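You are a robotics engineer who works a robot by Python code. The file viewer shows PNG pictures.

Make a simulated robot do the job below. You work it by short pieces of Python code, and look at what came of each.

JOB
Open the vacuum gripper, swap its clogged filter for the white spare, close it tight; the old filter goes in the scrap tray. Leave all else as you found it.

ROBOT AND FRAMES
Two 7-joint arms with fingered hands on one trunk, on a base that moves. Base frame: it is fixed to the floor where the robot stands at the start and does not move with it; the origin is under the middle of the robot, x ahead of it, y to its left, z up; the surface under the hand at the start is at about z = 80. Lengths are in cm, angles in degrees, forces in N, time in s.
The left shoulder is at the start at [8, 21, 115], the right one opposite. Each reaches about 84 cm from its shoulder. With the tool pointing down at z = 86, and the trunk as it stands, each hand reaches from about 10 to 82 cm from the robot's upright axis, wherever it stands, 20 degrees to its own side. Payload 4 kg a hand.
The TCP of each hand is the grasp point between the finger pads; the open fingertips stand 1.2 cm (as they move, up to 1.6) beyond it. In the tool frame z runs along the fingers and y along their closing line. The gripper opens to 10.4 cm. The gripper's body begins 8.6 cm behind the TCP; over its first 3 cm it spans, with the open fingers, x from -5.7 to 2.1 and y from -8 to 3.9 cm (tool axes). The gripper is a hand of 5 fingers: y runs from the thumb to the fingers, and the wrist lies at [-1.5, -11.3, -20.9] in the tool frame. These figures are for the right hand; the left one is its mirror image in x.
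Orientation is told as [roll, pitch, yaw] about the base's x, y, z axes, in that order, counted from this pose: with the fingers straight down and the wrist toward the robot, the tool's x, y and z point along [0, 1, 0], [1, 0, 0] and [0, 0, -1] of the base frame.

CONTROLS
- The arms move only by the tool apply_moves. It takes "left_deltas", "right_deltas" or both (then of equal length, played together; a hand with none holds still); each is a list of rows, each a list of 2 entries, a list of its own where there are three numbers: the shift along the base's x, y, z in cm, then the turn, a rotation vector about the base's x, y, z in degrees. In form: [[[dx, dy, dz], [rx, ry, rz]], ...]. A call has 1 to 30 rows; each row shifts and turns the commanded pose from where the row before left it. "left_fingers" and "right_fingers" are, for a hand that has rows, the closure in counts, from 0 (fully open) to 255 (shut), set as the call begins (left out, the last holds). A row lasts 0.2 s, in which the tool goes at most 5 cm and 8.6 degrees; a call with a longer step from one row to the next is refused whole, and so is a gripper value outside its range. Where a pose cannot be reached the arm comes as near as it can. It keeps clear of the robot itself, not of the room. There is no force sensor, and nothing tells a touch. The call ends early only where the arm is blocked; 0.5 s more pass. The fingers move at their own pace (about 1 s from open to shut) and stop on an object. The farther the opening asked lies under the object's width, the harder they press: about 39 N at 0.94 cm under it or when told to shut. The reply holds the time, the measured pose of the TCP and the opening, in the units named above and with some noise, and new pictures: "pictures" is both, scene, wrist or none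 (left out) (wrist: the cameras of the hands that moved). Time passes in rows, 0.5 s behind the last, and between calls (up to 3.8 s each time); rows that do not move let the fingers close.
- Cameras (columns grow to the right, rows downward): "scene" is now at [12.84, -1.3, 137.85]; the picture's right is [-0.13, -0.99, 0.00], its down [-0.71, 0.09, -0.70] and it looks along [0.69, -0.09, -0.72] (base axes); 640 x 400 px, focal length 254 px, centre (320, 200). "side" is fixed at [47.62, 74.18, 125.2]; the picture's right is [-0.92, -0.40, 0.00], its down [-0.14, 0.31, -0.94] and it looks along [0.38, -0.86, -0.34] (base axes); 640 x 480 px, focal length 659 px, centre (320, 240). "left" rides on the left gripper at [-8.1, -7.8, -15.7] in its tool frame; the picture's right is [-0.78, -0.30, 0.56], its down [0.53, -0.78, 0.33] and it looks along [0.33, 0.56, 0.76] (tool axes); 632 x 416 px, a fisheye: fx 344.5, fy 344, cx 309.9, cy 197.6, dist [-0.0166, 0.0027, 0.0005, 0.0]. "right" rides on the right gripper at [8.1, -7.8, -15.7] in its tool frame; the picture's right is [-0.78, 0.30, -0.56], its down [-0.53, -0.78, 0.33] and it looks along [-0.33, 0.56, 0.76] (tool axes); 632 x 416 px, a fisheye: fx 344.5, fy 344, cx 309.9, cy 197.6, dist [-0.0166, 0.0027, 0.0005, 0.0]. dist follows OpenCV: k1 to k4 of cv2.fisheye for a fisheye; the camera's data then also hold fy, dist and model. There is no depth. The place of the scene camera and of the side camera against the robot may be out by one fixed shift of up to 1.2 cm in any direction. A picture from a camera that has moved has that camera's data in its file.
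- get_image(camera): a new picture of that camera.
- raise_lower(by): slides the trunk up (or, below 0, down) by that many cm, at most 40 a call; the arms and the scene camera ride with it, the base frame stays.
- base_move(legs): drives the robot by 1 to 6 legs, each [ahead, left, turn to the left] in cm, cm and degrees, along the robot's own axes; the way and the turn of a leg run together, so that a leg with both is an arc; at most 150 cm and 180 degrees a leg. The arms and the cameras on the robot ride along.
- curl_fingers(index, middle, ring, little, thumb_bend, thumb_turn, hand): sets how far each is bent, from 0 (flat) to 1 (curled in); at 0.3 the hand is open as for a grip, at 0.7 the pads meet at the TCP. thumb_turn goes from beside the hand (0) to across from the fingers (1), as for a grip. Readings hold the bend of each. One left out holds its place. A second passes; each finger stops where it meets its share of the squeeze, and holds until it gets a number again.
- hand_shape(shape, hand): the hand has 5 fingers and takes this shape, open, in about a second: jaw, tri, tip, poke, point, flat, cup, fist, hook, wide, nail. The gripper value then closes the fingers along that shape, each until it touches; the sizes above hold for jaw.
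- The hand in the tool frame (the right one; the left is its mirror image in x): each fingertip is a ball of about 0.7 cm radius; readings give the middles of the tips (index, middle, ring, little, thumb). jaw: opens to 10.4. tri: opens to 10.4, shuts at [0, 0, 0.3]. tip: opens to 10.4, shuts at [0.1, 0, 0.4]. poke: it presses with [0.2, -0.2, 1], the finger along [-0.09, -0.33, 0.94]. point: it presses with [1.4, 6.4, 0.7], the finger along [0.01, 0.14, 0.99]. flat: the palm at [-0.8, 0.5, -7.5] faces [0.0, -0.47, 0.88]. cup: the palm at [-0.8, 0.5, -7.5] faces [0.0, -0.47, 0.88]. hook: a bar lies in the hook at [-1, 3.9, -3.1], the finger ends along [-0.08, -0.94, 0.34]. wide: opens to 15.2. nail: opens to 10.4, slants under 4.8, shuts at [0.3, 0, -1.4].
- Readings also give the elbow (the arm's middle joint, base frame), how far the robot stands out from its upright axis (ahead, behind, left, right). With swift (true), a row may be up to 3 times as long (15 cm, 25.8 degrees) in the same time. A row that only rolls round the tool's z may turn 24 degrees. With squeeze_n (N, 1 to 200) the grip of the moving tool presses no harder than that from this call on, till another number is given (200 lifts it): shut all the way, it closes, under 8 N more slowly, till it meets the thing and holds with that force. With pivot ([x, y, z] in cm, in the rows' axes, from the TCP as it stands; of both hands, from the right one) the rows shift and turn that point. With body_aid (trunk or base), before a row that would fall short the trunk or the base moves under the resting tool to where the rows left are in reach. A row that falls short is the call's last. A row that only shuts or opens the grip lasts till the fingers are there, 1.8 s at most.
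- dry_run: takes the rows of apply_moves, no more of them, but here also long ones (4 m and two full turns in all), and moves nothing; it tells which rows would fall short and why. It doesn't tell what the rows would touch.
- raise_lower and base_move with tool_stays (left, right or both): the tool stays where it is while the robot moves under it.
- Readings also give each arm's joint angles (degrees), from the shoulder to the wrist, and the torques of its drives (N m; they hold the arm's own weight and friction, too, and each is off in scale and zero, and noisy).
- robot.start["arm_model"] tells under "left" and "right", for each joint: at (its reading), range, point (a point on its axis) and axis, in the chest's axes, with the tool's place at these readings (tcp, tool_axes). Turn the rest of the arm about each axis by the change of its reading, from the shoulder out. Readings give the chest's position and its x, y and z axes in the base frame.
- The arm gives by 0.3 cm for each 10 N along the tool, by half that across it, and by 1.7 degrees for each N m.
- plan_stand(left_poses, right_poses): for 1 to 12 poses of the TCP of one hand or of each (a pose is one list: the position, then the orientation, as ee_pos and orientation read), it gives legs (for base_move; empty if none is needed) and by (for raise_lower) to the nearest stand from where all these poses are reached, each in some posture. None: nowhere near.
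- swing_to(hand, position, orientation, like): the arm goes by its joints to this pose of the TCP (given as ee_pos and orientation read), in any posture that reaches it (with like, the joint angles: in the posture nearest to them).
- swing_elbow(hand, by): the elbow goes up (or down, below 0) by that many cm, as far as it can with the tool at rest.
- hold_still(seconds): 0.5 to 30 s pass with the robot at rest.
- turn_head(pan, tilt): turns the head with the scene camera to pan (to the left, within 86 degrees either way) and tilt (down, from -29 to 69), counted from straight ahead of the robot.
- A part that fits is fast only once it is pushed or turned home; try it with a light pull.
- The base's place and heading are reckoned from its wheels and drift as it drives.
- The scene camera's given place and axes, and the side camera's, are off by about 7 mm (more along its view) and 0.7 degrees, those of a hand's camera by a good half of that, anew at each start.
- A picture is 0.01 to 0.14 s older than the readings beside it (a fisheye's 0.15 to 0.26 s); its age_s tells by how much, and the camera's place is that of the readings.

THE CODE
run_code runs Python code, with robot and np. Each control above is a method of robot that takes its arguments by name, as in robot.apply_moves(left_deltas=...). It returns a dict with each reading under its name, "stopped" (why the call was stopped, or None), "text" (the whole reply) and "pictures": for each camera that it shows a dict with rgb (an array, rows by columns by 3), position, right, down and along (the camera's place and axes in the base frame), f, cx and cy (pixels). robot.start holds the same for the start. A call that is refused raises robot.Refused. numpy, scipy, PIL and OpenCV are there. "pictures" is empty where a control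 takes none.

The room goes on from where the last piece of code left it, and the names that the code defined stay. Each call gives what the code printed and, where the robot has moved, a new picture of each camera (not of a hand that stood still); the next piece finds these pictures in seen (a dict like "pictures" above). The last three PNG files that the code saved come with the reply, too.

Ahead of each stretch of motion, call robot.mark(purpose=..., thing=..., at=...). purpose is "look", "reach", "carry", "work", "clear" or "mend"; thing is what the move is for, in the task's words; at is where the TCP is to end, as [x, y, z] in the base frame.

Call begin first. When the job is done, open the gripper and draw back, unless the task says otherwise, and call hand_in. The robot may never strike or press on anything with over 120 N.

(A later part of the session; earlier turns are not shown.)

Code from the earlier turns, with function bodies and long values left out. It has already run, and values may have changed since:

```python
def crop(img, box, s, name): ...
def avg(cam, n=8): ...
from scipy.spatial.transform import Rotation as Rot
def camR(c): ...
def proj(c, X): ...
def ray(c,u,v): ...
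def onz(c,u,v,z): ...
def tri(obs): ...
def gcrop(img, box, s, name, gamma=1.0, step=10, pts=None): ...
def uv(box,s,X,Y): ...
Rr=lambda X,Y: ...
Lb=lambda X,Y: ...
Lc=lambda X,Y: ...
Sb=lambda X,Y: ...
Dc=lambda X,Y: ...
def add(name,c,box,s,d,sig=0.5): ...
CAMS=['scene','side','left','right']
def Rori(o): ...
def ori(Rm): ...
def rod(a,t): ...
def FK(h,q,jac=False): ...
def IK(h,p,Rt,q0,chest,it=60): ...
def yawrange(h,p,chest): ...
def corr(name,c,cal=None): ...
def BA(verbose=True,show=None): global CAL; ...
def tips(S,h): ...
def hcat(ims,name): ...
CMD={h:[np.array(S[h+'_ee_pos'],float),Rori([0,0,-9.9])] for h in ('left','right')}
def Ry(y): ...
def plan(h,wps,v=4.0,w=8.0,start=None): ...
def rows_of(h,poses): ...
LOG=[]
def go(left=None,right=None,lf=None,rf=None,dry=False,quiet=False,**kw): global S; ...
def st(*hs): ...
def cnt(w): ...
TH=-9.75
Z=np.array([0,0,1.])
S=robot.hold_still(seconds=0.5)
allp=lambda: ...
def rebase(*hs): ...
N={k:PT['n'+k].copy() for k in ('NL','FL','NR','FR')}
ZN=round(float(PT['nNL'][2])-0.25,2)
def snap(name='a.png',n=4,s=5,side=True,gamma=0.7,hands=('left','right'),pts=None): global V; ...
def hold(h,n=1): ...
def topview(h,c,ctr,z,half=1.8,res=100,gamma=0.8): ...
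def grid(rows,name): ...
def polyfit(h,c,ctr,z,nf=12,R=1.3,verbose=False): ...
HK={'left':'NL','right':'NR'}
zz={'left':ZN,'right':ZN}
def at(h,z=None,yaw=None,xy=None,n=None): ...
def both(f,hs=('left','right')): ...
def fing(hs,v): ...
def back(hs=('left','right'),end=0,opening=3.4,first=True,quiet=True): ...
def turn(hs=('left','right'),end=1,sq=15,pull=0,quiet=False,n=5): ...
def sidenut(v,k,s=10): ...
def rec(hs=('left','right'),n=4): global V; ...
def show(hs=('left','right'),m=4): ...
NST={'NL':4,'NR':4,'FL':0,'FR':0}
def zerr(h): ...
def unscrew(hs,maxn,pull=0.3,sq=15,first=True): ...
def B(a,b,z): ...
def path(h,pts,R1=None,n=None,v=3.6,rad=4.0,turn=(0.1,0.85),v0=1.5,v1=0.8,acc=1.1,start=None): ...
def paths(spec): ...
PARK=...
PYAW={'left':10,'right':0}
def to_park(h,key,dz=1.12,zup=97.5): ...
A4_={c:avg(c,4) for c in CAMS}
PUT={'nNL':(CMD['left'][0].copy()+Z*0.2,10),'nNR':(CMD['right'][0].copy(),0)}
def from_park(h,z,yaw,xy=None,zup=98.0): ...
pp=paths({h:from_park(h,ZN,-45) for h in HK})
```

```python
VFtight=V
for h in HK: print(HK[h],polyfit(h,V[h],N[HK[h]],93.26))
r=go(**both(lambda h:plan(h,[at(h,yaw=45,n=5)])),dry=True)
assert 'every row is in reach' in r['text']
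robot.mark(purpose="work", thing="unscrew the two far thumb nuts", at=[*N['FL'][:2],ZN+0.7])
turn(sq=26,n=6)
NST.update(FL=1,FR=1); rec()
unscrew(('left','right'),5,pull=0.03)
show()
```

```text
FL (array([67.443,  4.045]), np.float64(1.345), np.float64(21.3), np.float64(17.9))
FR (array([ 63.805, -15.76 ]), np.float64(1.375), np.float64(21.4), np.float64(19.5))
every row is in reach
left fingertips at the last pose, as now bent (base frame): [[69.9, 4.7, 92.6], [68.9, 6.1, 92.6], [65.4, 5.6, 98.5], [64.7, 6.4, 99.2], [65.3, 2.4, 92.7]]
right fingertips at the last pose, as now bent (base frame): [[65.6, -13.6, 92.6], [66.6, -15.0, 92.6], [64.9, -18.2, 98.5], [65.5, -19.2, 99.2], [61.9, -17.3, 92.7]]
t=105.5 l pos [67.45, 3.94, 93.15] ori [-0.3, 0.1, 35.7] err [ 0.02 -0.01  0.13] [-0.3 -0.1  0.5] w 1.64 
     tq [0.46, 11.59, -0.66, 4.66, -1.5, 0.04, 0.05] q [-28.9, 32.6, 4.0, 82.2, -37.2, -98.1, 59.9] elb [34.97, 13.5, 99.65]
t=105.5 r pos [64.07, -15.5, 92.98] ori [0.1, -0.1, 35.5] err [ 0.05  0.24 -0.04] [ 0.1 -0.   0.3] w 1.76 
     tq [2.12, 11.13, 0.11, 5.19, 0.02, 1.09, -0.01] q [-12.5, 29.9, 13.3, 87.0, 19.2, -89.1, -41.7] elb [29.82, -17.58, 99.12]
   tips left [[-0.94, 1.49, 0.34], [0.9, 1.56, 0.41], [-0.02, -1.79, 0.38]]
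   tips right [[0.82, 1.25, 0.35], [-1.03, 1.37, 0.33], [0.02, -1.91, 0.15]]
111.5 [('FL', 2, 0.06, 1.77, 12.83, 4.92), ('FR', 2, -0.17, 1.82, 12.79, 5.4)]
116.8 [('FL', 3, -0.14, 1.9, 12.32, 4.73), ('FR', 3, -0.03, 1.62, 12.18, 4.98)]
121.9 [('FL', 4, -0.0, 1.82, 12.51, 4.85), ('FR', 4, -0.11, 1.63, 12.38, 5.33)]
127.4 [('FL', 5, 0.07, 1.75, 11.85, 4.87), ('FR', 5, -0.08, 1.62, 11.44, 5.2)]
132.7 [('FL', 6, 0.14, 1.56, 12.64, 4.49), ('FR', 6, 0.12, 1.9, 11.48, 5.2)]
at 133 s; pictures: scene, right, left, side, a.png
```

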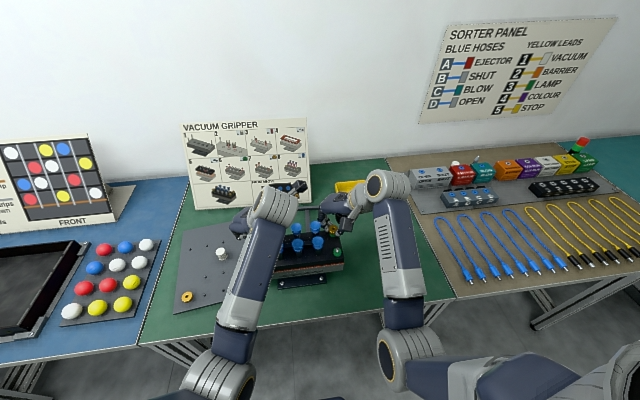

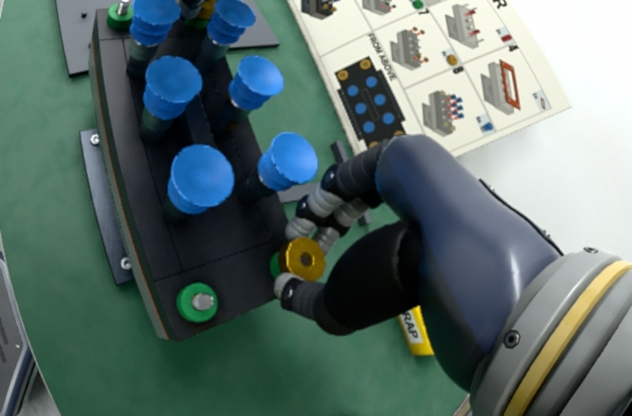

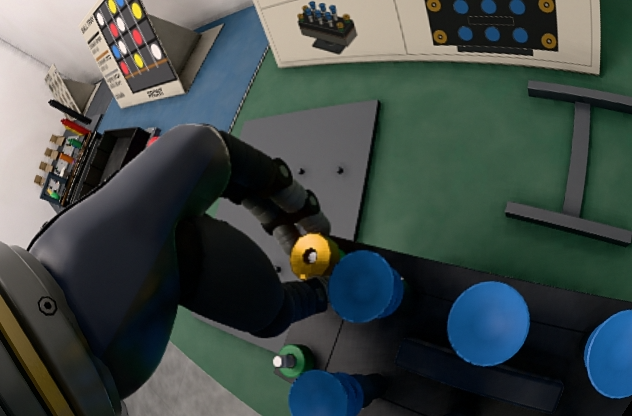

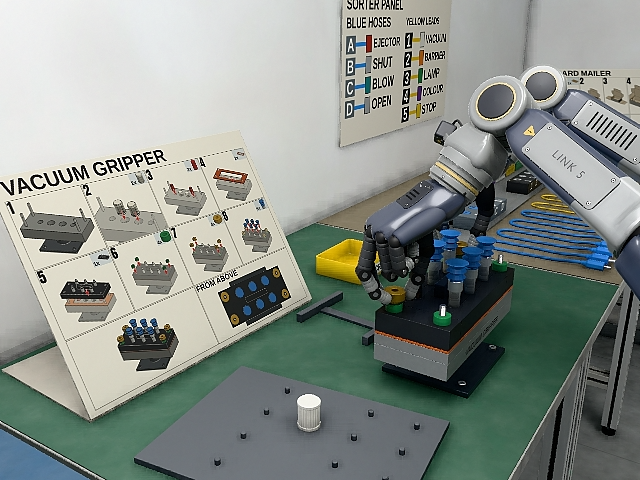

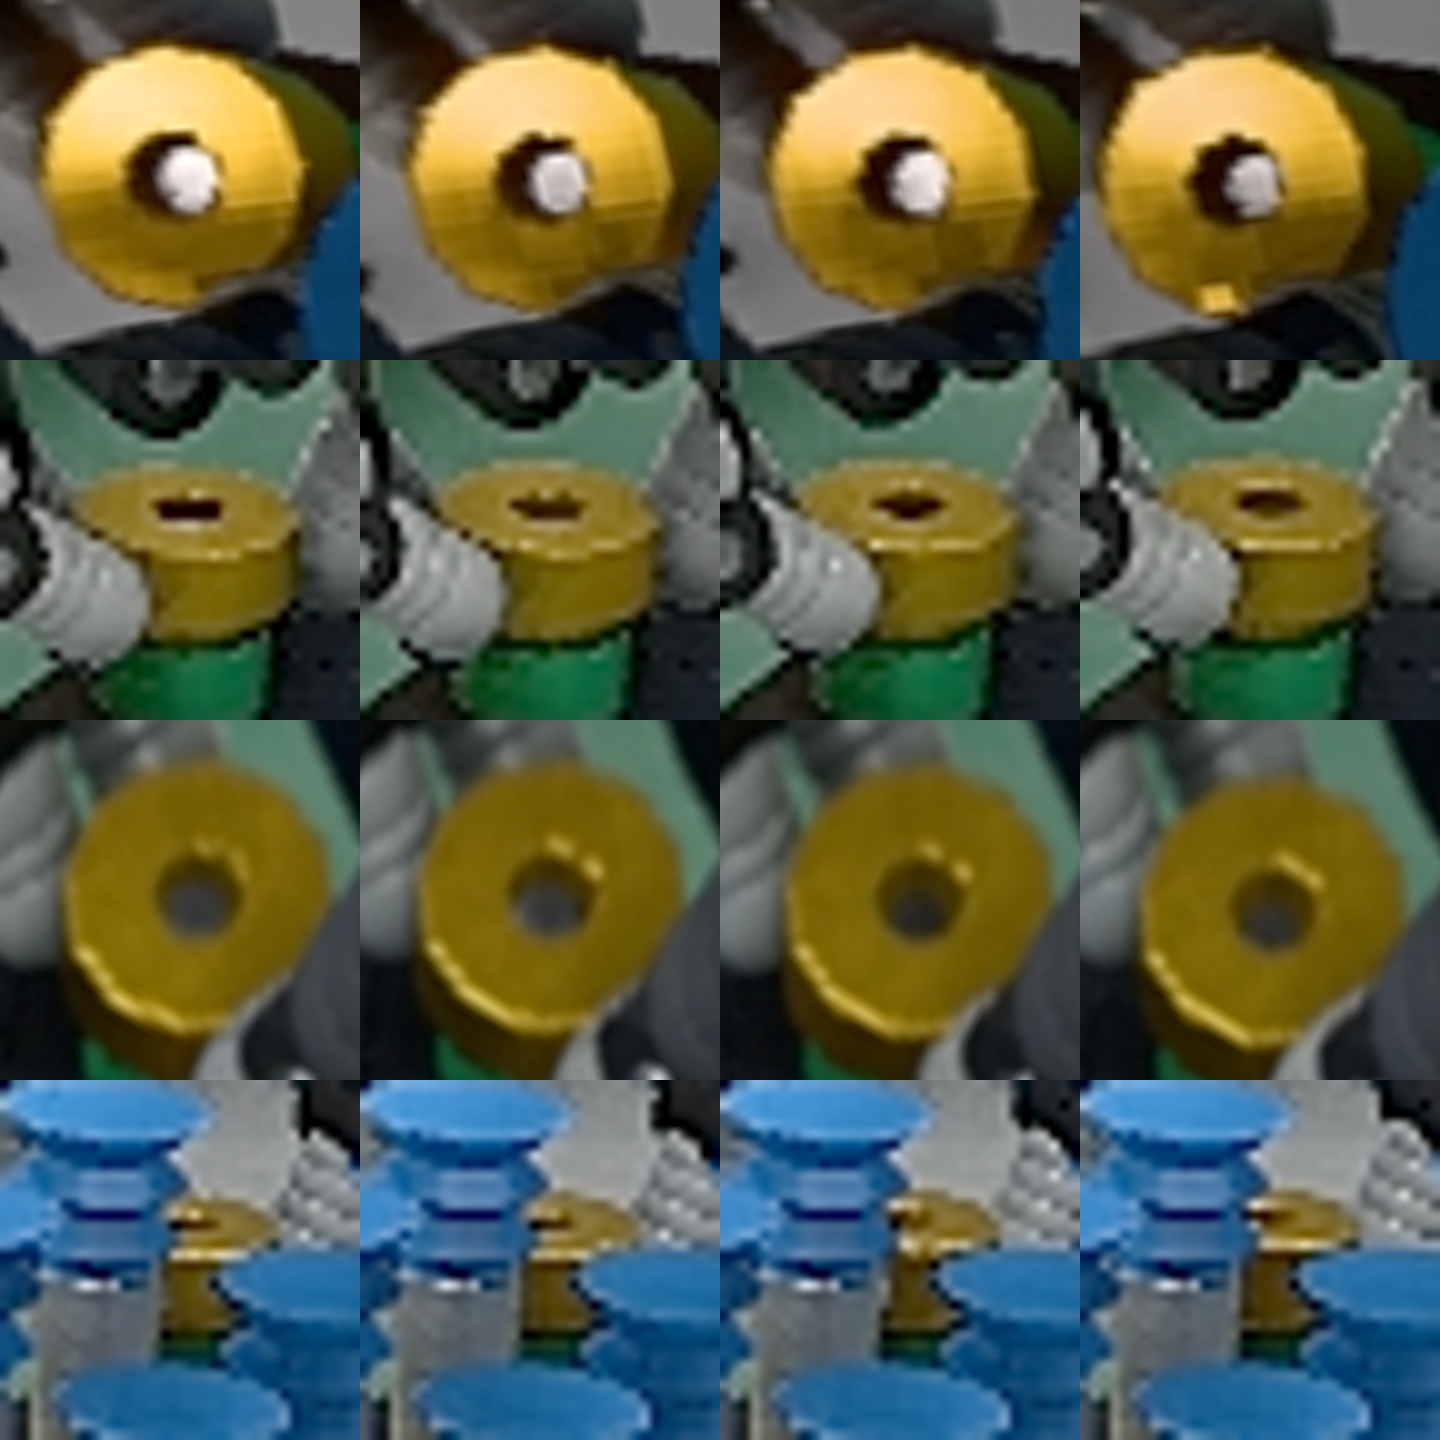

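```python
unscrew(('left','right'),8,pull=0.03)
unscrew(('left','right'),1,pull=0.3)
show()
```

```text
137.5 [('FL', 7, 0.16, 1.68, 12.95, 4.35), ('FR', 7, 0.07, 1.7, 11.1, 5.06)]
142.6 [('FL', 8, 0.09, 1.71, 12.74, 4.62), ('FR', 8, 0.21, 1.87, 11.11, 4.77)]
147.4 [('FL', 9, 0.13, 1.61, 12.76, 4.44), ('FR', 9, -0.05, 1.8, 11.73, 5.11)]
152.4 [('FL', 10, 0.12, 1.77, 12.71, 4.46), ('FR', 10, 0.17, 1.83, 12.05, 4.99)]
157.5 [('FL', 11, 0.28, 1.79, 12.48, 4.6), ('FR', 11, 0.18, 1.84, 12.11, 4.96)]
162.9 [('FL', 12, 0.25, 1.76, 12.27, 4.44), ('FR', 12, 0.17, 2.0, 11.78, 5.48)]
168.5 [('FL', 13, 0.29, 1.76, 12.63, 4.64), ('FR', 13, 0.19, 1.8, 12.03, 4.98)]
173.8 [('FL', 14, 0.27, 1.82, 13.02, 4.87), ('FR', 14, 0.27, 1.69, 11.58, 4.76)]
178.4 [('FL', 15, 0.2, 1.88, 12.74, 4.52), ('FR', 15, 0.02, 1.74, 14.48, 6.47)]
at 178 s; pictures: scene, right, left, side, a.png
```

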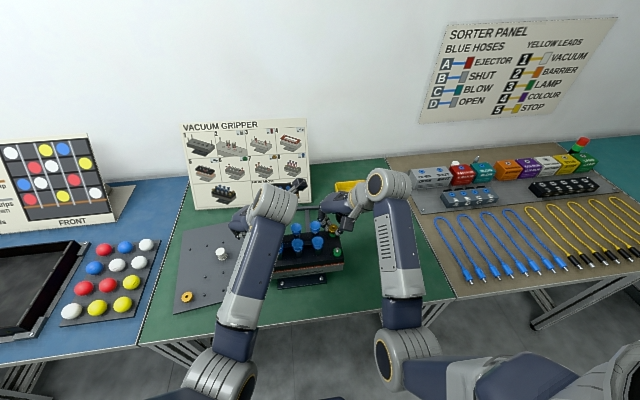

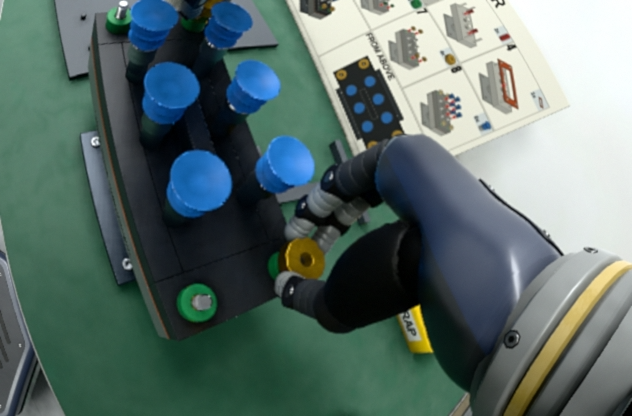

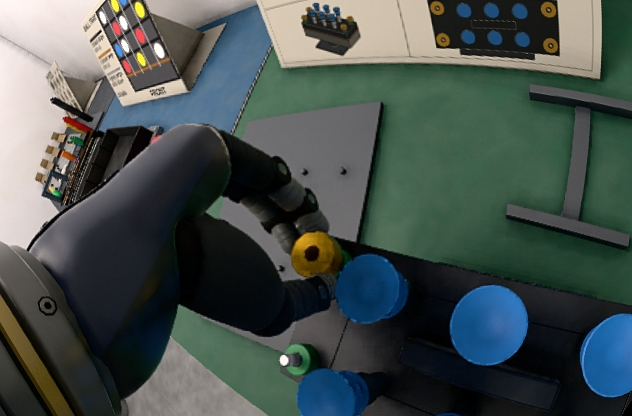

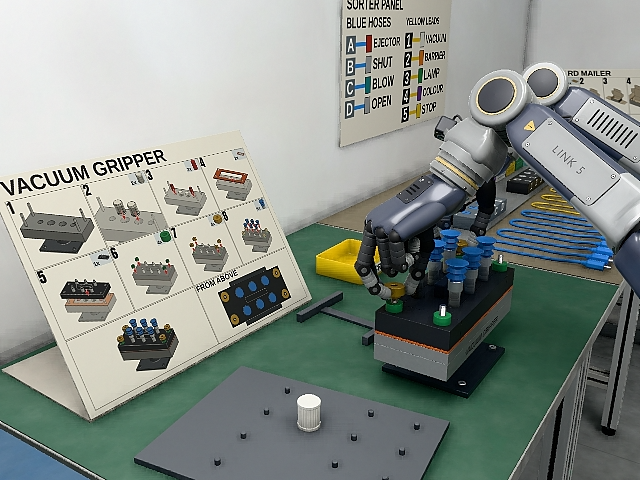

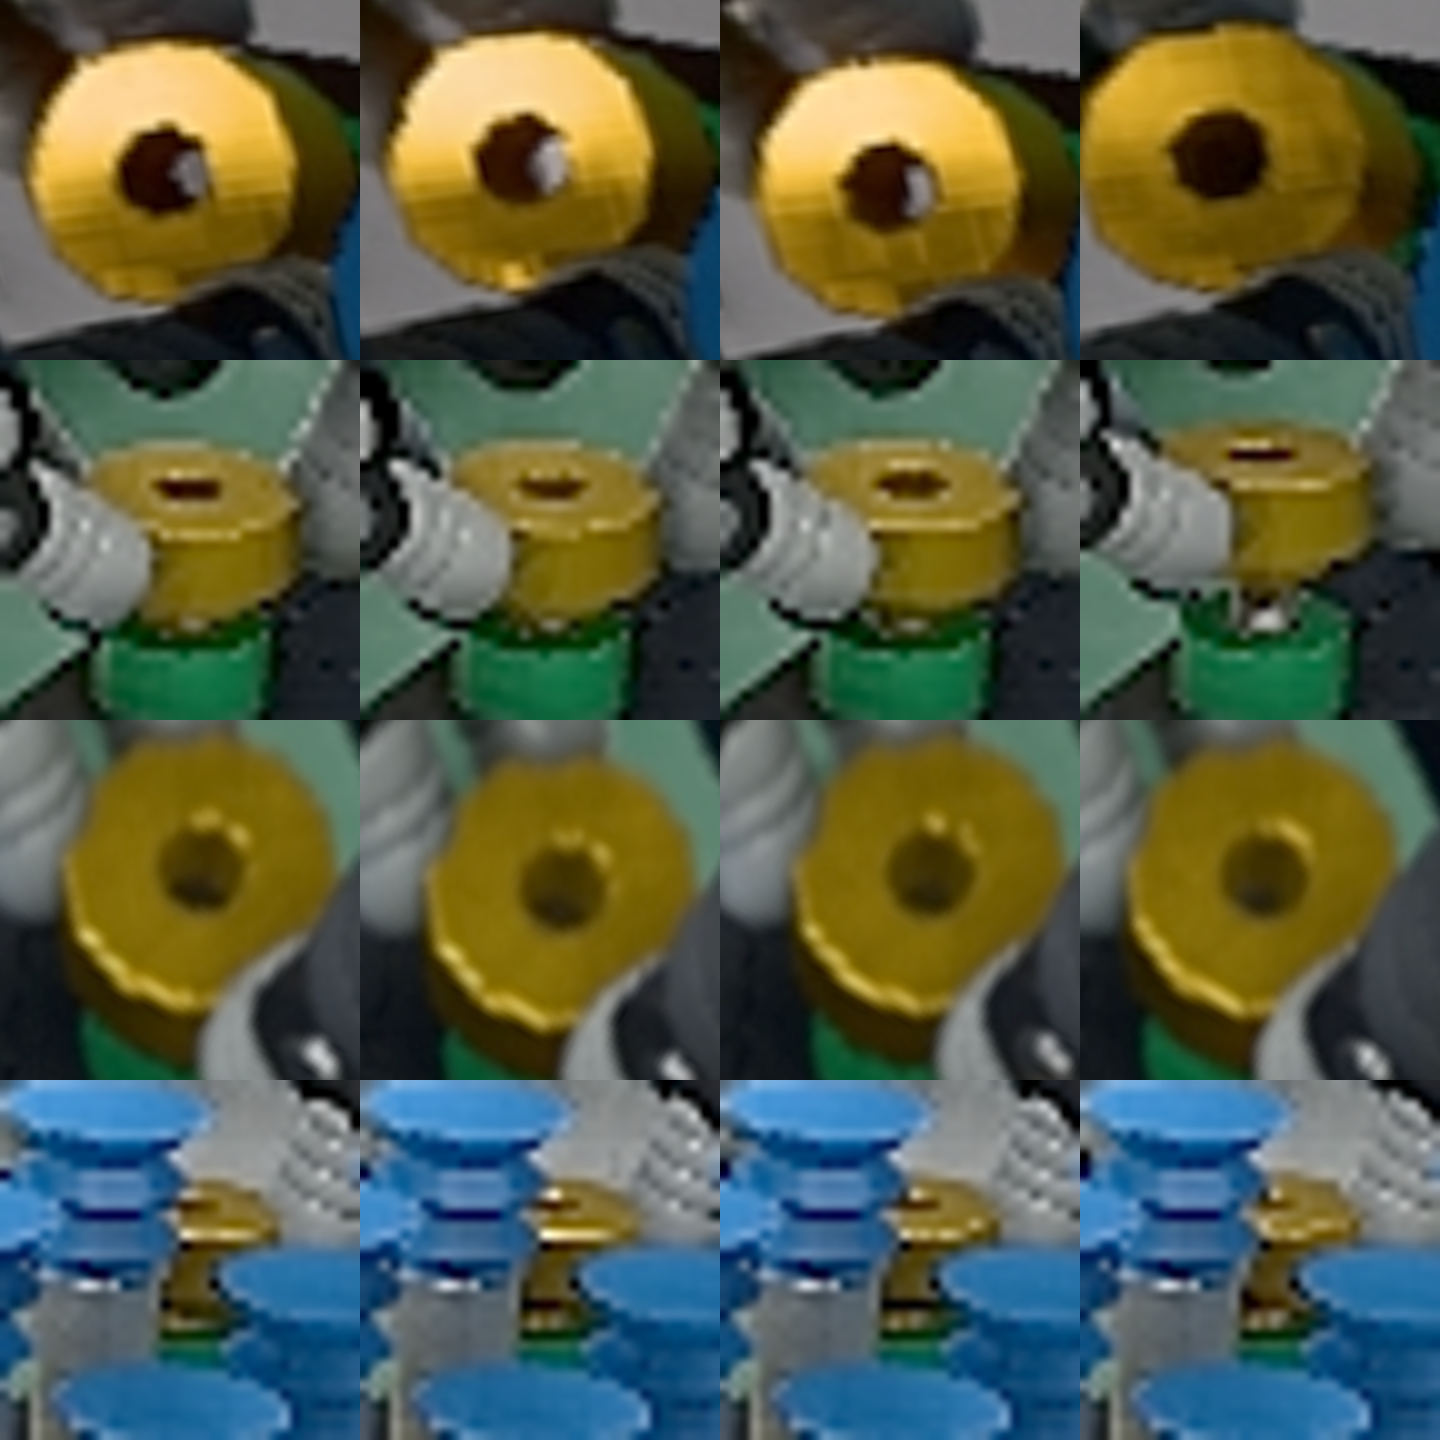

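```python
CMD['left'][0][2]+=0.22; CMD['right'][0][2]+=0.2
unscrew(('right',),1,pull=0.35)
st()
show(('right',))
```

```text
183.7 [('FR', 16, 0.16, 1.58, 10.61, 4.72)]
t=183.7 l pos [67.41, 3.84, 93.91] ori [0.1, -0.1, 35.3] err [-0.02 -0.11  0.02] [ 0.1 -0.   0.1] w 1.86 
     tq [0.24, 12.37, -1.19, 4.51, -1.03, 1.34, 0.28] q [-28.4, 33.4, 3.3, 82.8, -37.1, -99.5, 58.8] elb [35.67, 13.45, 99.79]
t=183.7 r pos [64.09, -15.89, 93.9] ori [0.0, 0.0, 42.9] err [ 0.07 -0.15  0.16] [0.  0.  7.6] w 1.58 
     tq [-0.01, 10.61, -0.41, 4.72, 0.49, 0.57, 0.19] q [-12.4, 33.1, 15.9, 84.5, 21.3, -93.9, -49.7] elb [31.77, -17.54, 99.99]
at 184 s; pictures: scene, right, side, a.png
```

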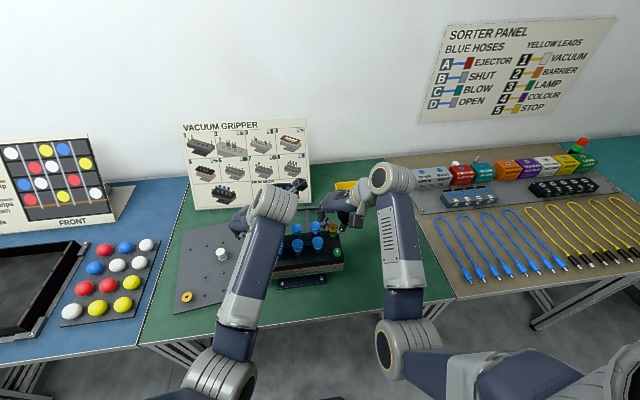

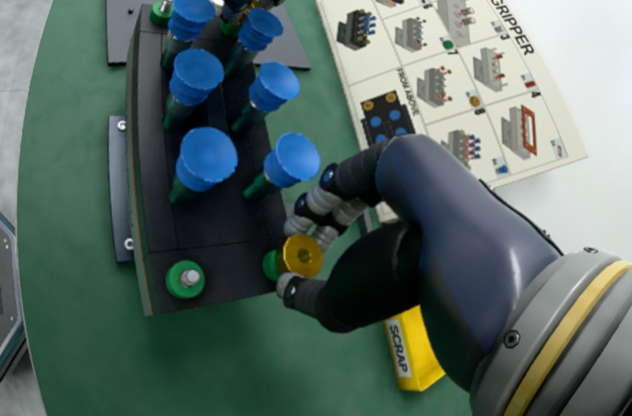

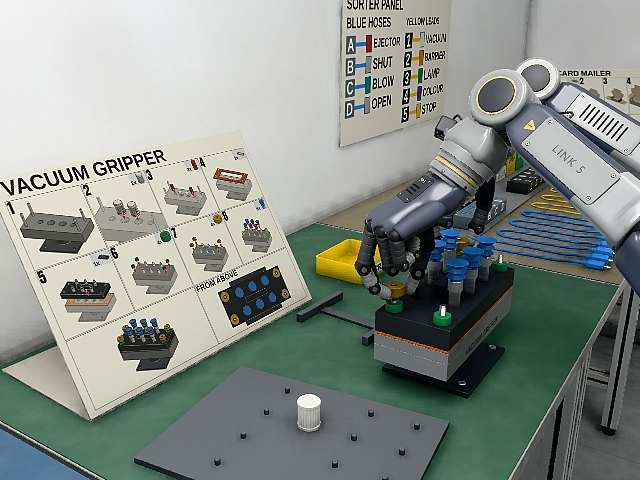

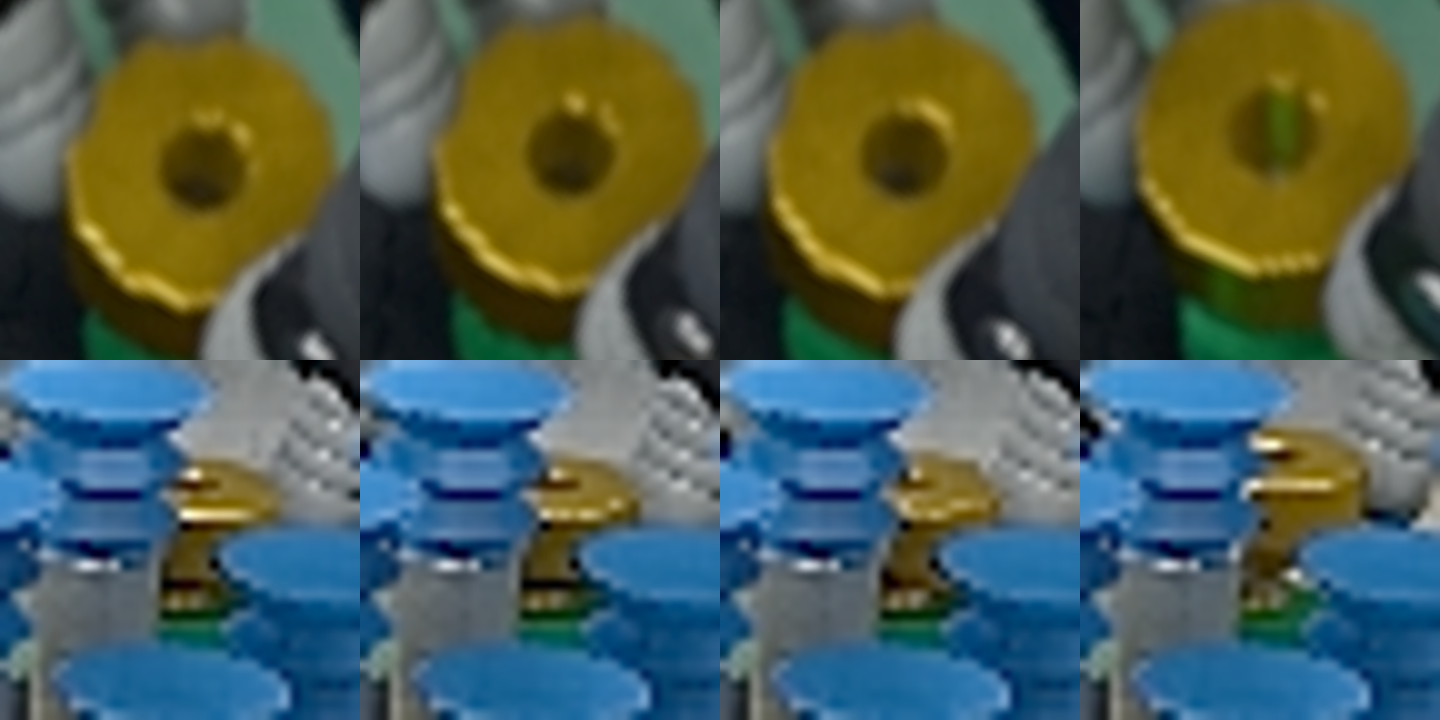

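```python
print(LOG[-2]['right_orientation'],LOG[-2]['right_ee_pos'],LOG[-2]['stopped'],[k for k in LOG[-2] if k not in LOG[5]])
CMD['right'][1]=Ry(42.85); CMD['right'][0][2]+=0.1
_go=go
def go(left=None,right=None,**kw):
    r=_go(left,right,**kw)
    if kw.get('dry'): return r
    for h,p in (('left',left),('right',right)):
        if p:
            e=np.linalg.norm(np.array(S[h+'_ee_pos'])-CMD[h][0]); er=np.degrees(np.linalg.norm(Rot.from_matrix(Rori(S[h+'_orientation'])@CMD[h][1].T).as_rotvec()))
            if e>0.7 or er>2.0:
                print('OFF',h,e,er); print(S['text']); raise RuntimeError('hand is off its plan')
    return r
pp=paths({'left':to_park('left','nFL',dz=1.3),'right':to_park('right','nFR',dz=1.1)})
for h in pp: print(h,[np.round(p[0],1).tolist() for p in pp[h]])
r=go(**pp,dry=True); assert 'every row is in reach' in r['text']
robot.mark(purpose="carry", thing="the two far thumb nuts", at=(PARK['nFL']+Z*1.3).tolist())
go(**pp)
snap('a.png',side=False)
```

```text
[0.1, -0.2, -47.3] [64.13, -15.86, 93.48] None ['right hand out of reach, approached as far as the arm can']
left [[67.4, 4.0, 95.4], [67.5, 5.3, 97.3], [67.5, 8.6, 96.9], [67.6, 12.1, 96.4], [67.6, 15.5, 95.9], [67.7, 18.9, 95.4], [67.7, 22.2, 94.4], [67.8, 24.7, 92.0], [67.8, 25.6, 88.9], [67.8, 25.6, 86.3], [67.8, 25.6, 84.3], [67.8, 25.6, 82.8], [67.8, 25.6, 82.0]]
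right [[64.0, -15.7, 95.1], [64.1, -16.3, 97.0], [64.7, -18.9, 96.8], [65.3, -21.8, 96.2], [65.9, -24.7, 95.5], [66.5, -27.3, 94.2], [66.9, -29.1, 91.9], [67.1, -29.9, 89.1], [67.1, -30.0, 86.6], [67.1, -30.0, 84.6], [67.1, -30.0, 83.0], [67.1, -30.0, 81.9], [67.1, -30.0, 81.2]]
every row is in reach
left fingertips at the last pose, as now bent (base frame): [[69.4, 24.7, 81.8], [69.3, 26.5, 81.9], [67.3, 28.1, 88.7], [67.2, 29.3, 89.2], [66.1, 25.6, 81.9]]
right fingertips at the last pose, as now bent (base frame): [[68.9, -29.4, 81.0], [68.5, -31.1, 81.0], [66.2, -32.4, 87.9], [65.9, -33.6, 88.4], [65.5, -29.8, 81.1]]
t=186.7 l pos [67.77, 25.53, 82.01] ori [0.0, -0.1, 0.4] err [-0.03 -0.07 -0.04] [ 0.  -0.1  0.1] w 1.8 
     tq [-1.08, 6.39, -1.2, 5.06, 0.25, 0.76, 0.16] q [1.9, 10.5, 18.2, 89.6, 3.6, -62.9, -11.3] elb [27.29, 21.62, 96.2]
t=186.7 r pos [67.14, -29.87, 81.37] ori [0.0, 0.2, -9.9] err [0.06 0.11 0.12] [ 0.   0.2 -0.1] w 1.62 
     tq [0.11, 9.92, -1.19, 5.66, 0.09, 0.84, 0.16] q [-10.3, 25.8, 24.3, 70.5, -1.4, -58.2, -14.8] elb [27.77, -17.82, 98.28]
at 187 s; pictures: scene, right, left, side, a.png
```

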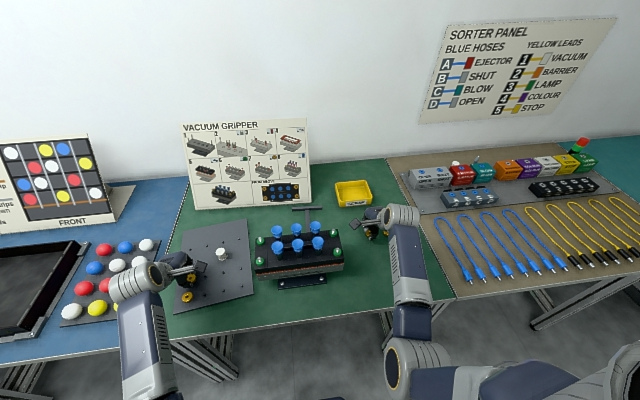

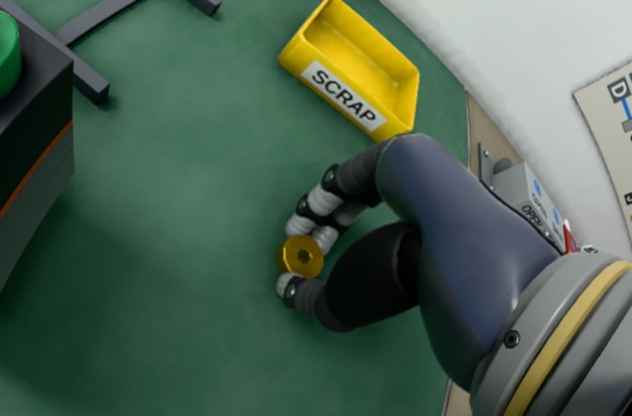

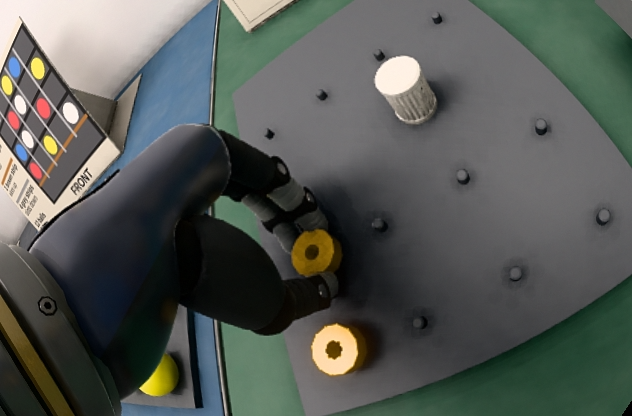

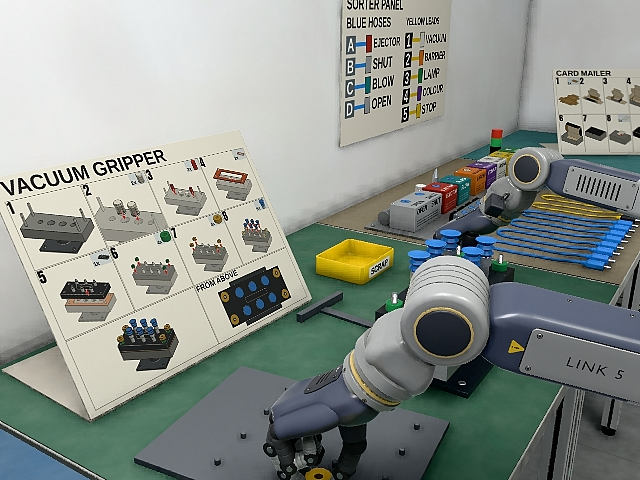

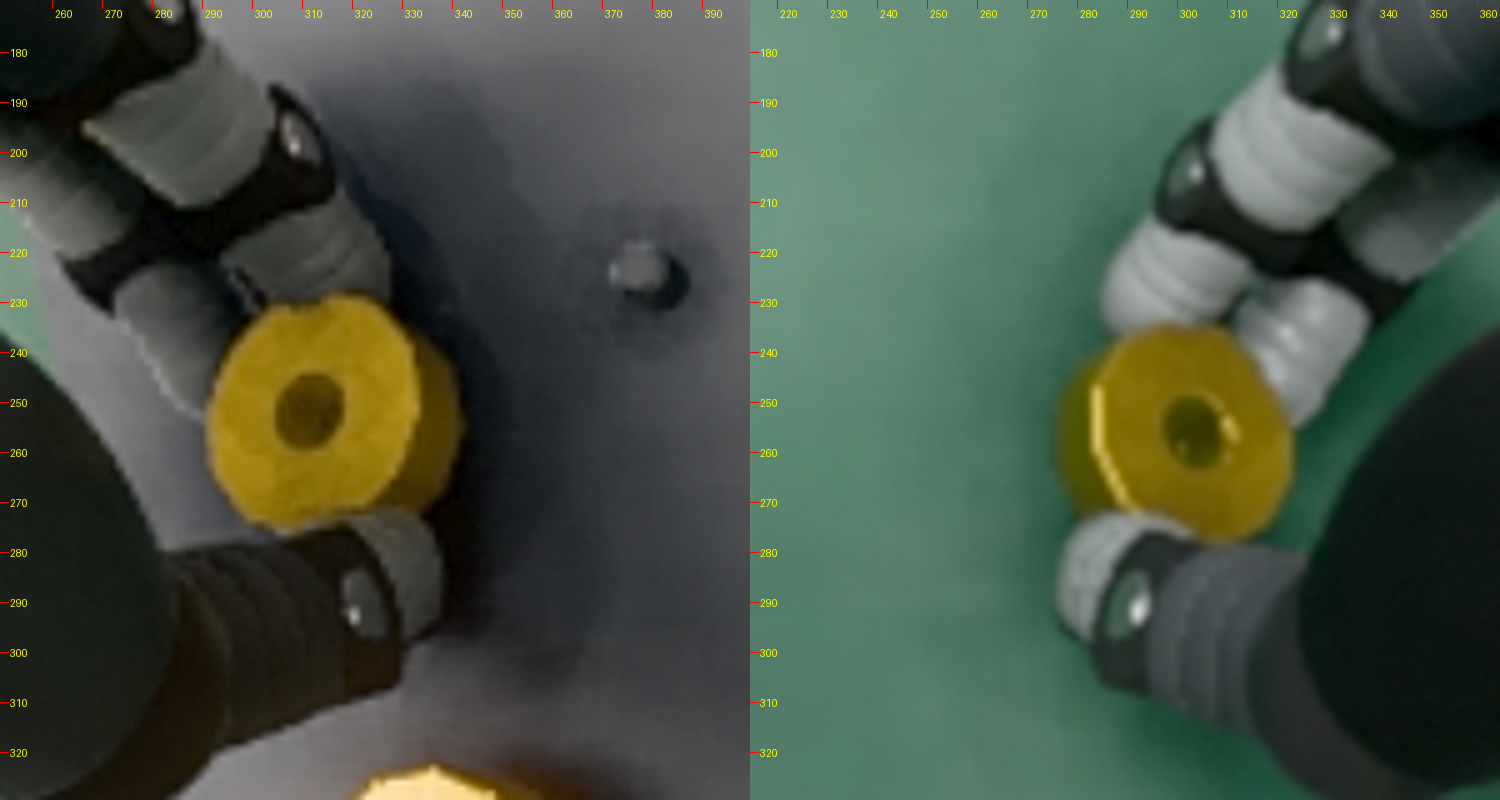

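```python
robot.mark(purpose="clear", thing="the two far thumb nuts", at=CMD['left'][0].tolist())
go(hold('left'),hold('right'),lf=cnt(3.4),rf=cnt(3.4))
snap('b.png',side=False,n=4); VP2=V
PUT.update(nFL=(CMD['left'][0].copy(),10),nFR=(CMD['right'][0].copy(),0))
HK.update(left='NL',right='NR'); ZS=92.08
pp=paths({h:from_park(h,ZS,PYAW[h],zup=97.5) for h in HK})
robot.mark(purpose="reach", thing="the two near green spacers", at=[*N['NL'][:2],ZS])
go(**pp)
snap(pts=[np.r_[v[:2],92.0] for v in N.values()])
```

```text
t=188.8 l pos [67.75, 25.5, 81.98] ori [-0.1, 0.0, 0.4] err [-0.05 -0.1  -0.07] [-0.1 -0.   0.1] w 3.26 
     tq [-0.28, 7.97, -0.5, 5.75, 0.29, 0.83, 0.07] q [1.9, 10.5, 18.2, 89.5, 3.6, -62.9, -11.2] elb [27.29, 21.62, 96.2]
t=188.8 r pos [67.15, -29.85, 81.35] ori [0.0, 0.2, -9.8] err [0.07 0.13 0.1 ] [ 0.   0.2 -0. ] w 3.16 
     tq [0.33, 10.04, -1.17, 5.67, 0.08, 0.73, 0.15] q [-10.3, 25.8, 24.2, 70.5, -1.5, -58.2, -14.8] elb [27.77, -17.82, 98.28]
t=192.5 l pos [61.37, 4.92, 92.28] ori [-0.1, -0.1, 0.4] err [ 0.01 -0.08  0.2 ] [-0.1 -0.1  0.1] w 3.26 
     tq [-0.69, 7.75, -0.58, 4.65, -0.3, 0.82, 0.1] q [-23.0, 14.6, 0.7, 105.7, -19.1, -87.8, 27.6] elb [28.84, 19.69, 96.33]
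t=192.5 r pos [58.03, -14.64, 92.2] ori [0.0, 0.2, -9.9] err [0.09 0.07 0.12] [ 0.   0.2 -0.1] w 3.16 
     tq [0.85, 6.64, -0.46, 5.06, -0.27, 0.7, 0.14] q [-32.2, 14.1, 15.8, 106.7, -13.2, -84.2, 12.7] elb [21.26, -16.19, 96.55]
at 193 s; pictures: scene, right, left, side, b.png, a.png, s.png
```

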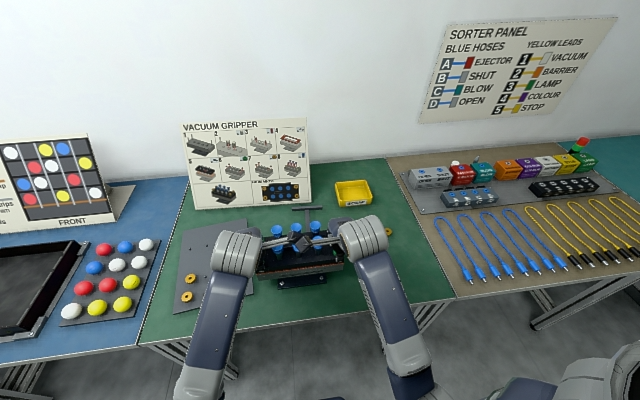

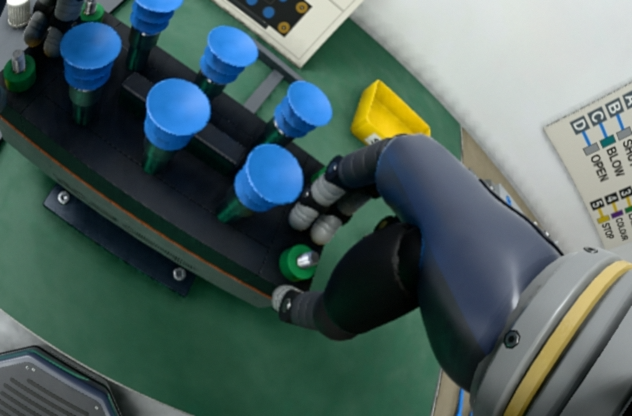

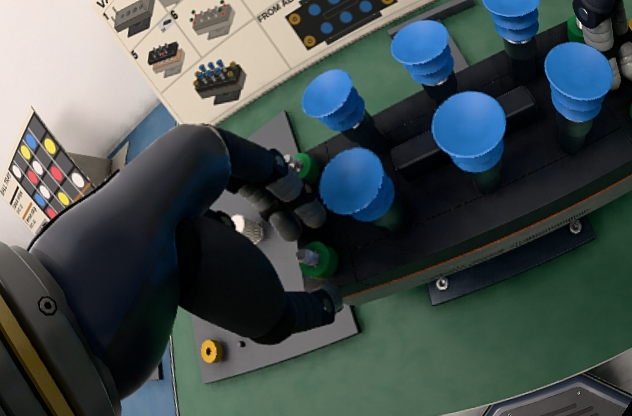

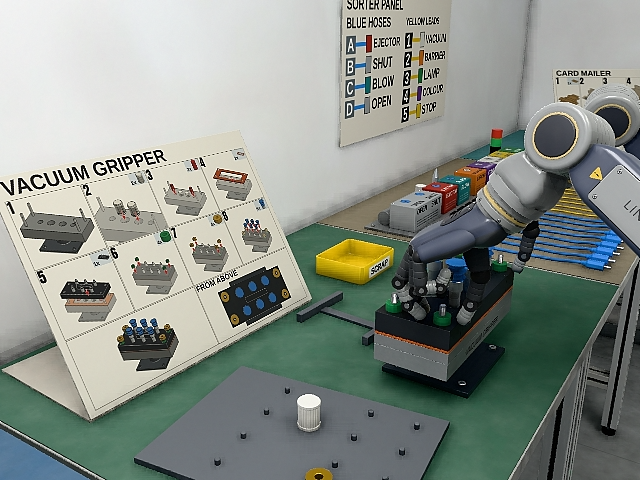

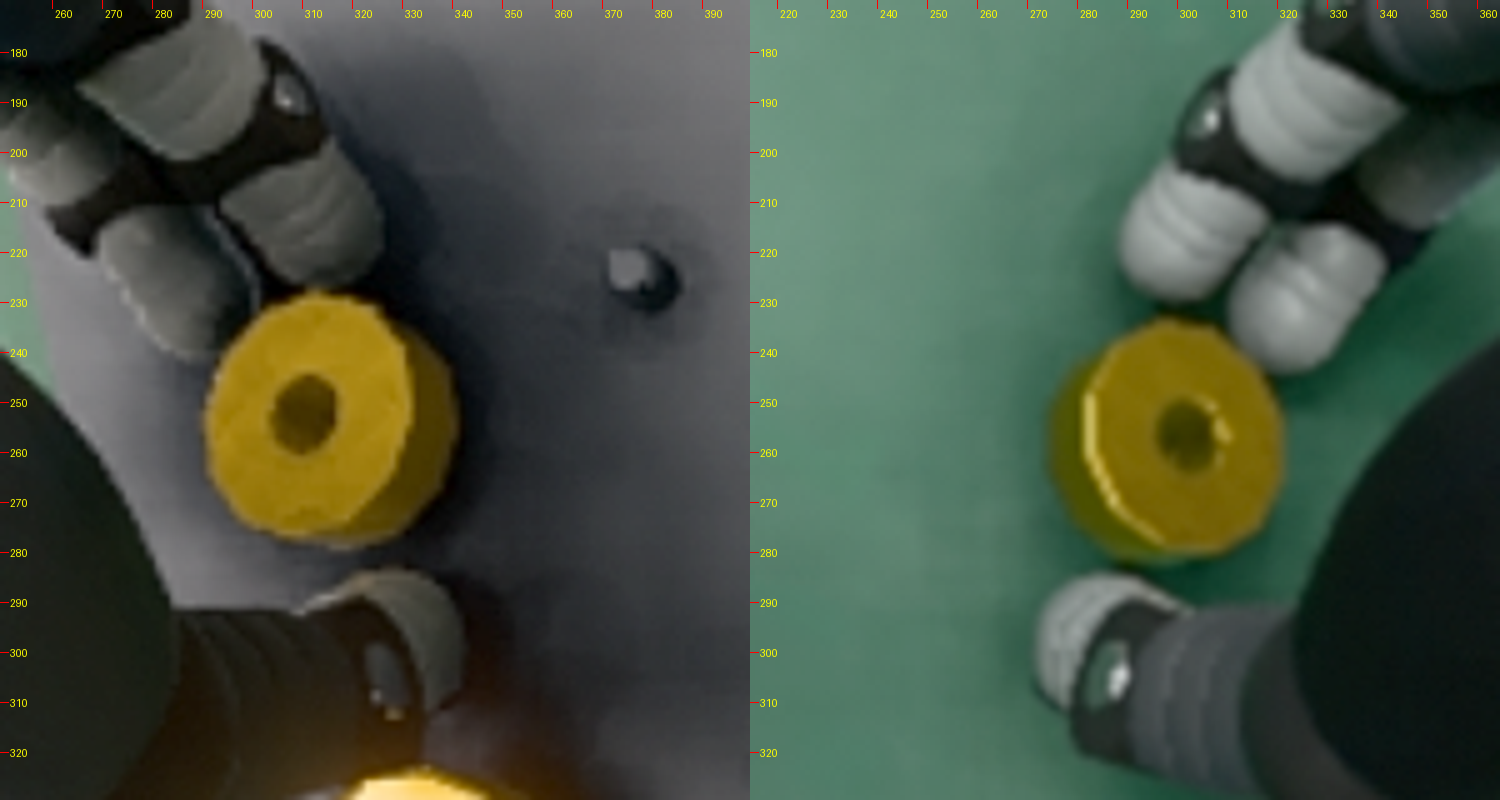

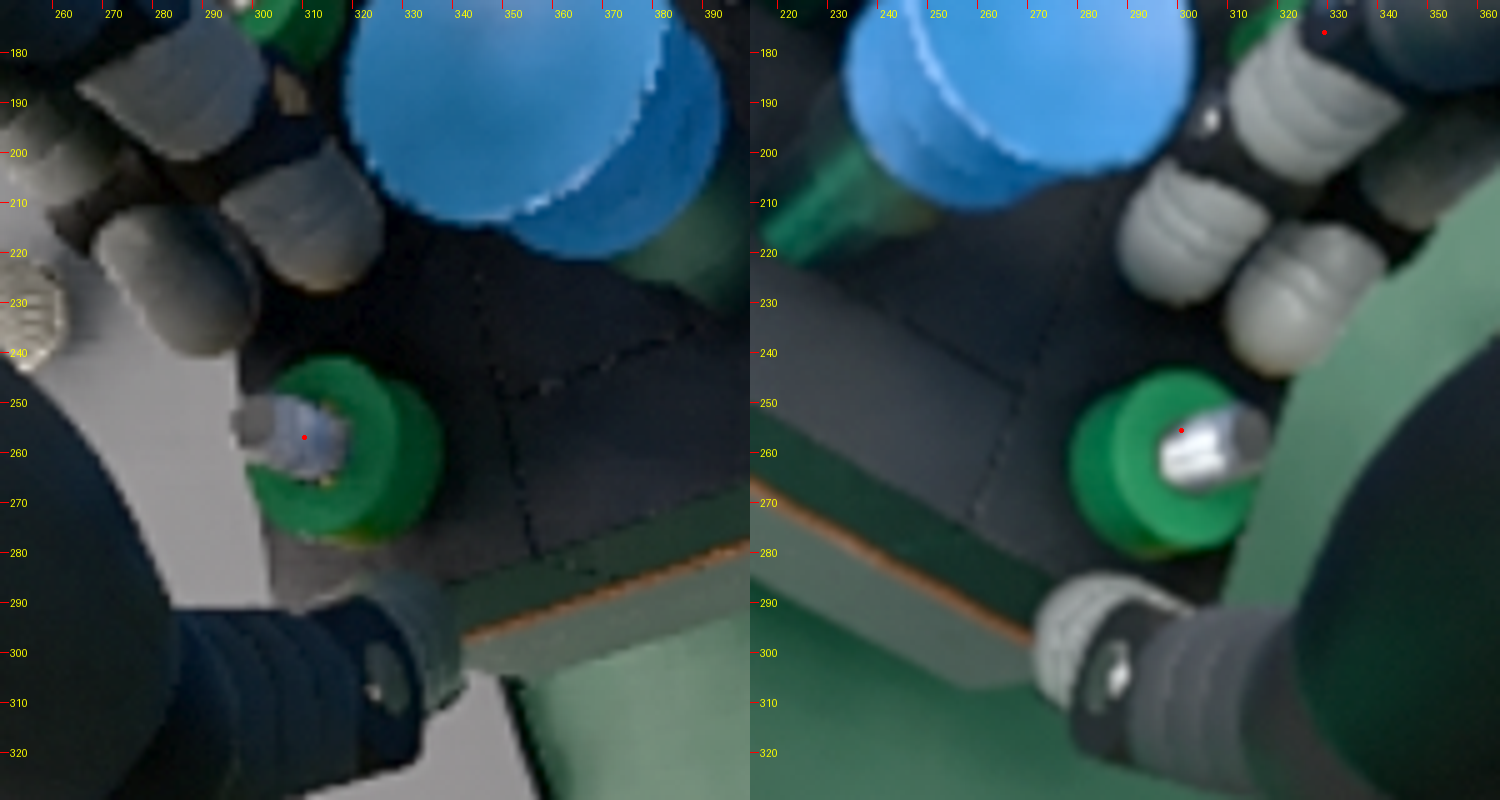

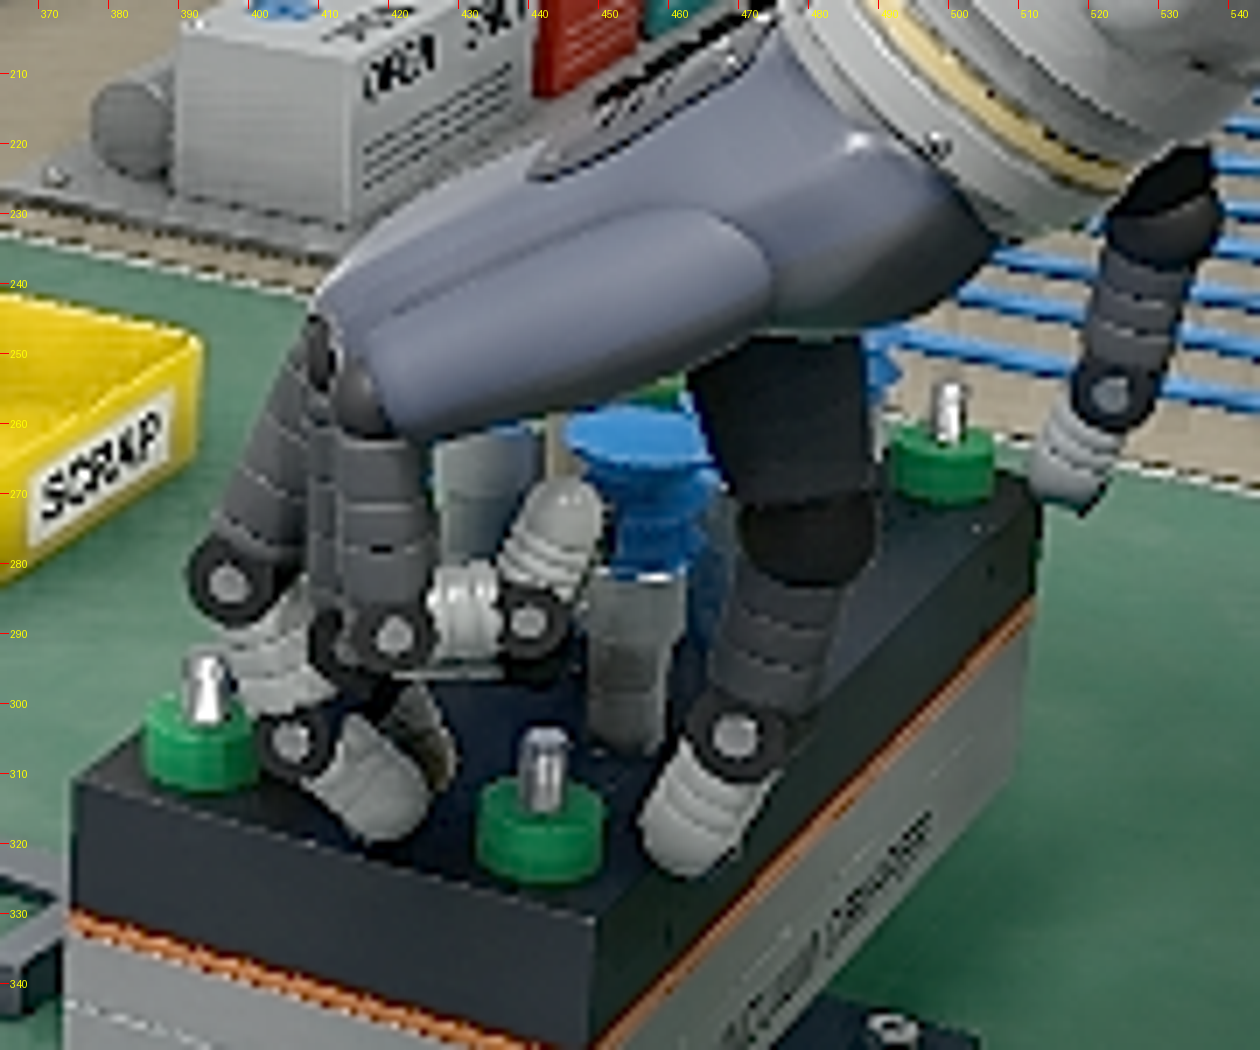

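```python
CMD['left'][0][2]+=0.12; CMD['right'][0][2]+=0.1
ZS=91.95
go(**both(lambda h:plan(h,[at(h,z=ZS,n=1)])))
go(hold('left'),hold('right'),lf=255,rf=255,squeeze_n=9)
print(S['left_fingertips'],S['right_fingertips'])
snap()
```

```text
t=192.9 l pos [61.29, 4.86, 92.04] ori [0.0, -0.1, 0.2] err [-0.07 -0.14  0.09] [ 0.  -0.1 -0. ] w 3.26 
     tq [-0.59, 6.53, -0.8, 3.55, -0.24, 0.65, 0.13] q [-23.0, 14.4, 0.7, 105.5, -19.1, -87.3, 27.7] elb [28.44, 19.77, 96.23]
t=192.9 r pos [57.94, -14.67, 92.03] ori [0.0, 0.1, -9.9] err [-0.    0.04  0.08] [ 0.   0.1 -0.1] w 3.14 
     tq [0.29, 5.76, -0.75, 3.82, -0.21, 0.53, 0.18] q [-32.2, 14.0, 15.8, 106.7, -13.2, -84.0, 12.7] elb [21.21, -16.33, 96.65]
t=194.3 l pos [61.28, 4.9, 92.04] ori [0.0, -0.1, 0.4] err [-0.08 -0.1   0.09] [ 0.  -0.1  0.1] w 0.53 
     tq [-0.78, 6.12, -0.83, 3.03, -0.05, 0.38, 0.07] q [-23.0, 14.4, 0.7, 105.5, -19.1, -87.4, 27.7] elb [28.44, 19.77, 96.23]
t=194.3 r pos [58.03, -14.75, 92.03] ori [0.0, 0.2, -9.8] err [ 0.09 -0.04  0.08] [ 0.   0.2 -0. ] w 0.49 
     tq [1.41, 5.02, 0.27, 3.6, -0.81, 0.36, 0.07] q [-32.2, 14.0, 15.8, 106.6, -13.1, -84.0, 12.7] elb [21.21, -16.33, 96.65]
[[-0.96, 0.62, 0.38], [0.91, 0.99, 0.33], [2.49, -0.76, -5.67], [3.68, -0.82, -6.34], [-0.04, -1.38, 0.34]] [[0.92, 0.6, 0.32], [-0.89, 1.22, 0.4], [-2.5, -0.71, -5.55], [-3.69, -0.8, -6.28], [0.09, -1.14, 0.25]]
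at 194 s; pictures: scene, right, left, side, a.png, s.png
```

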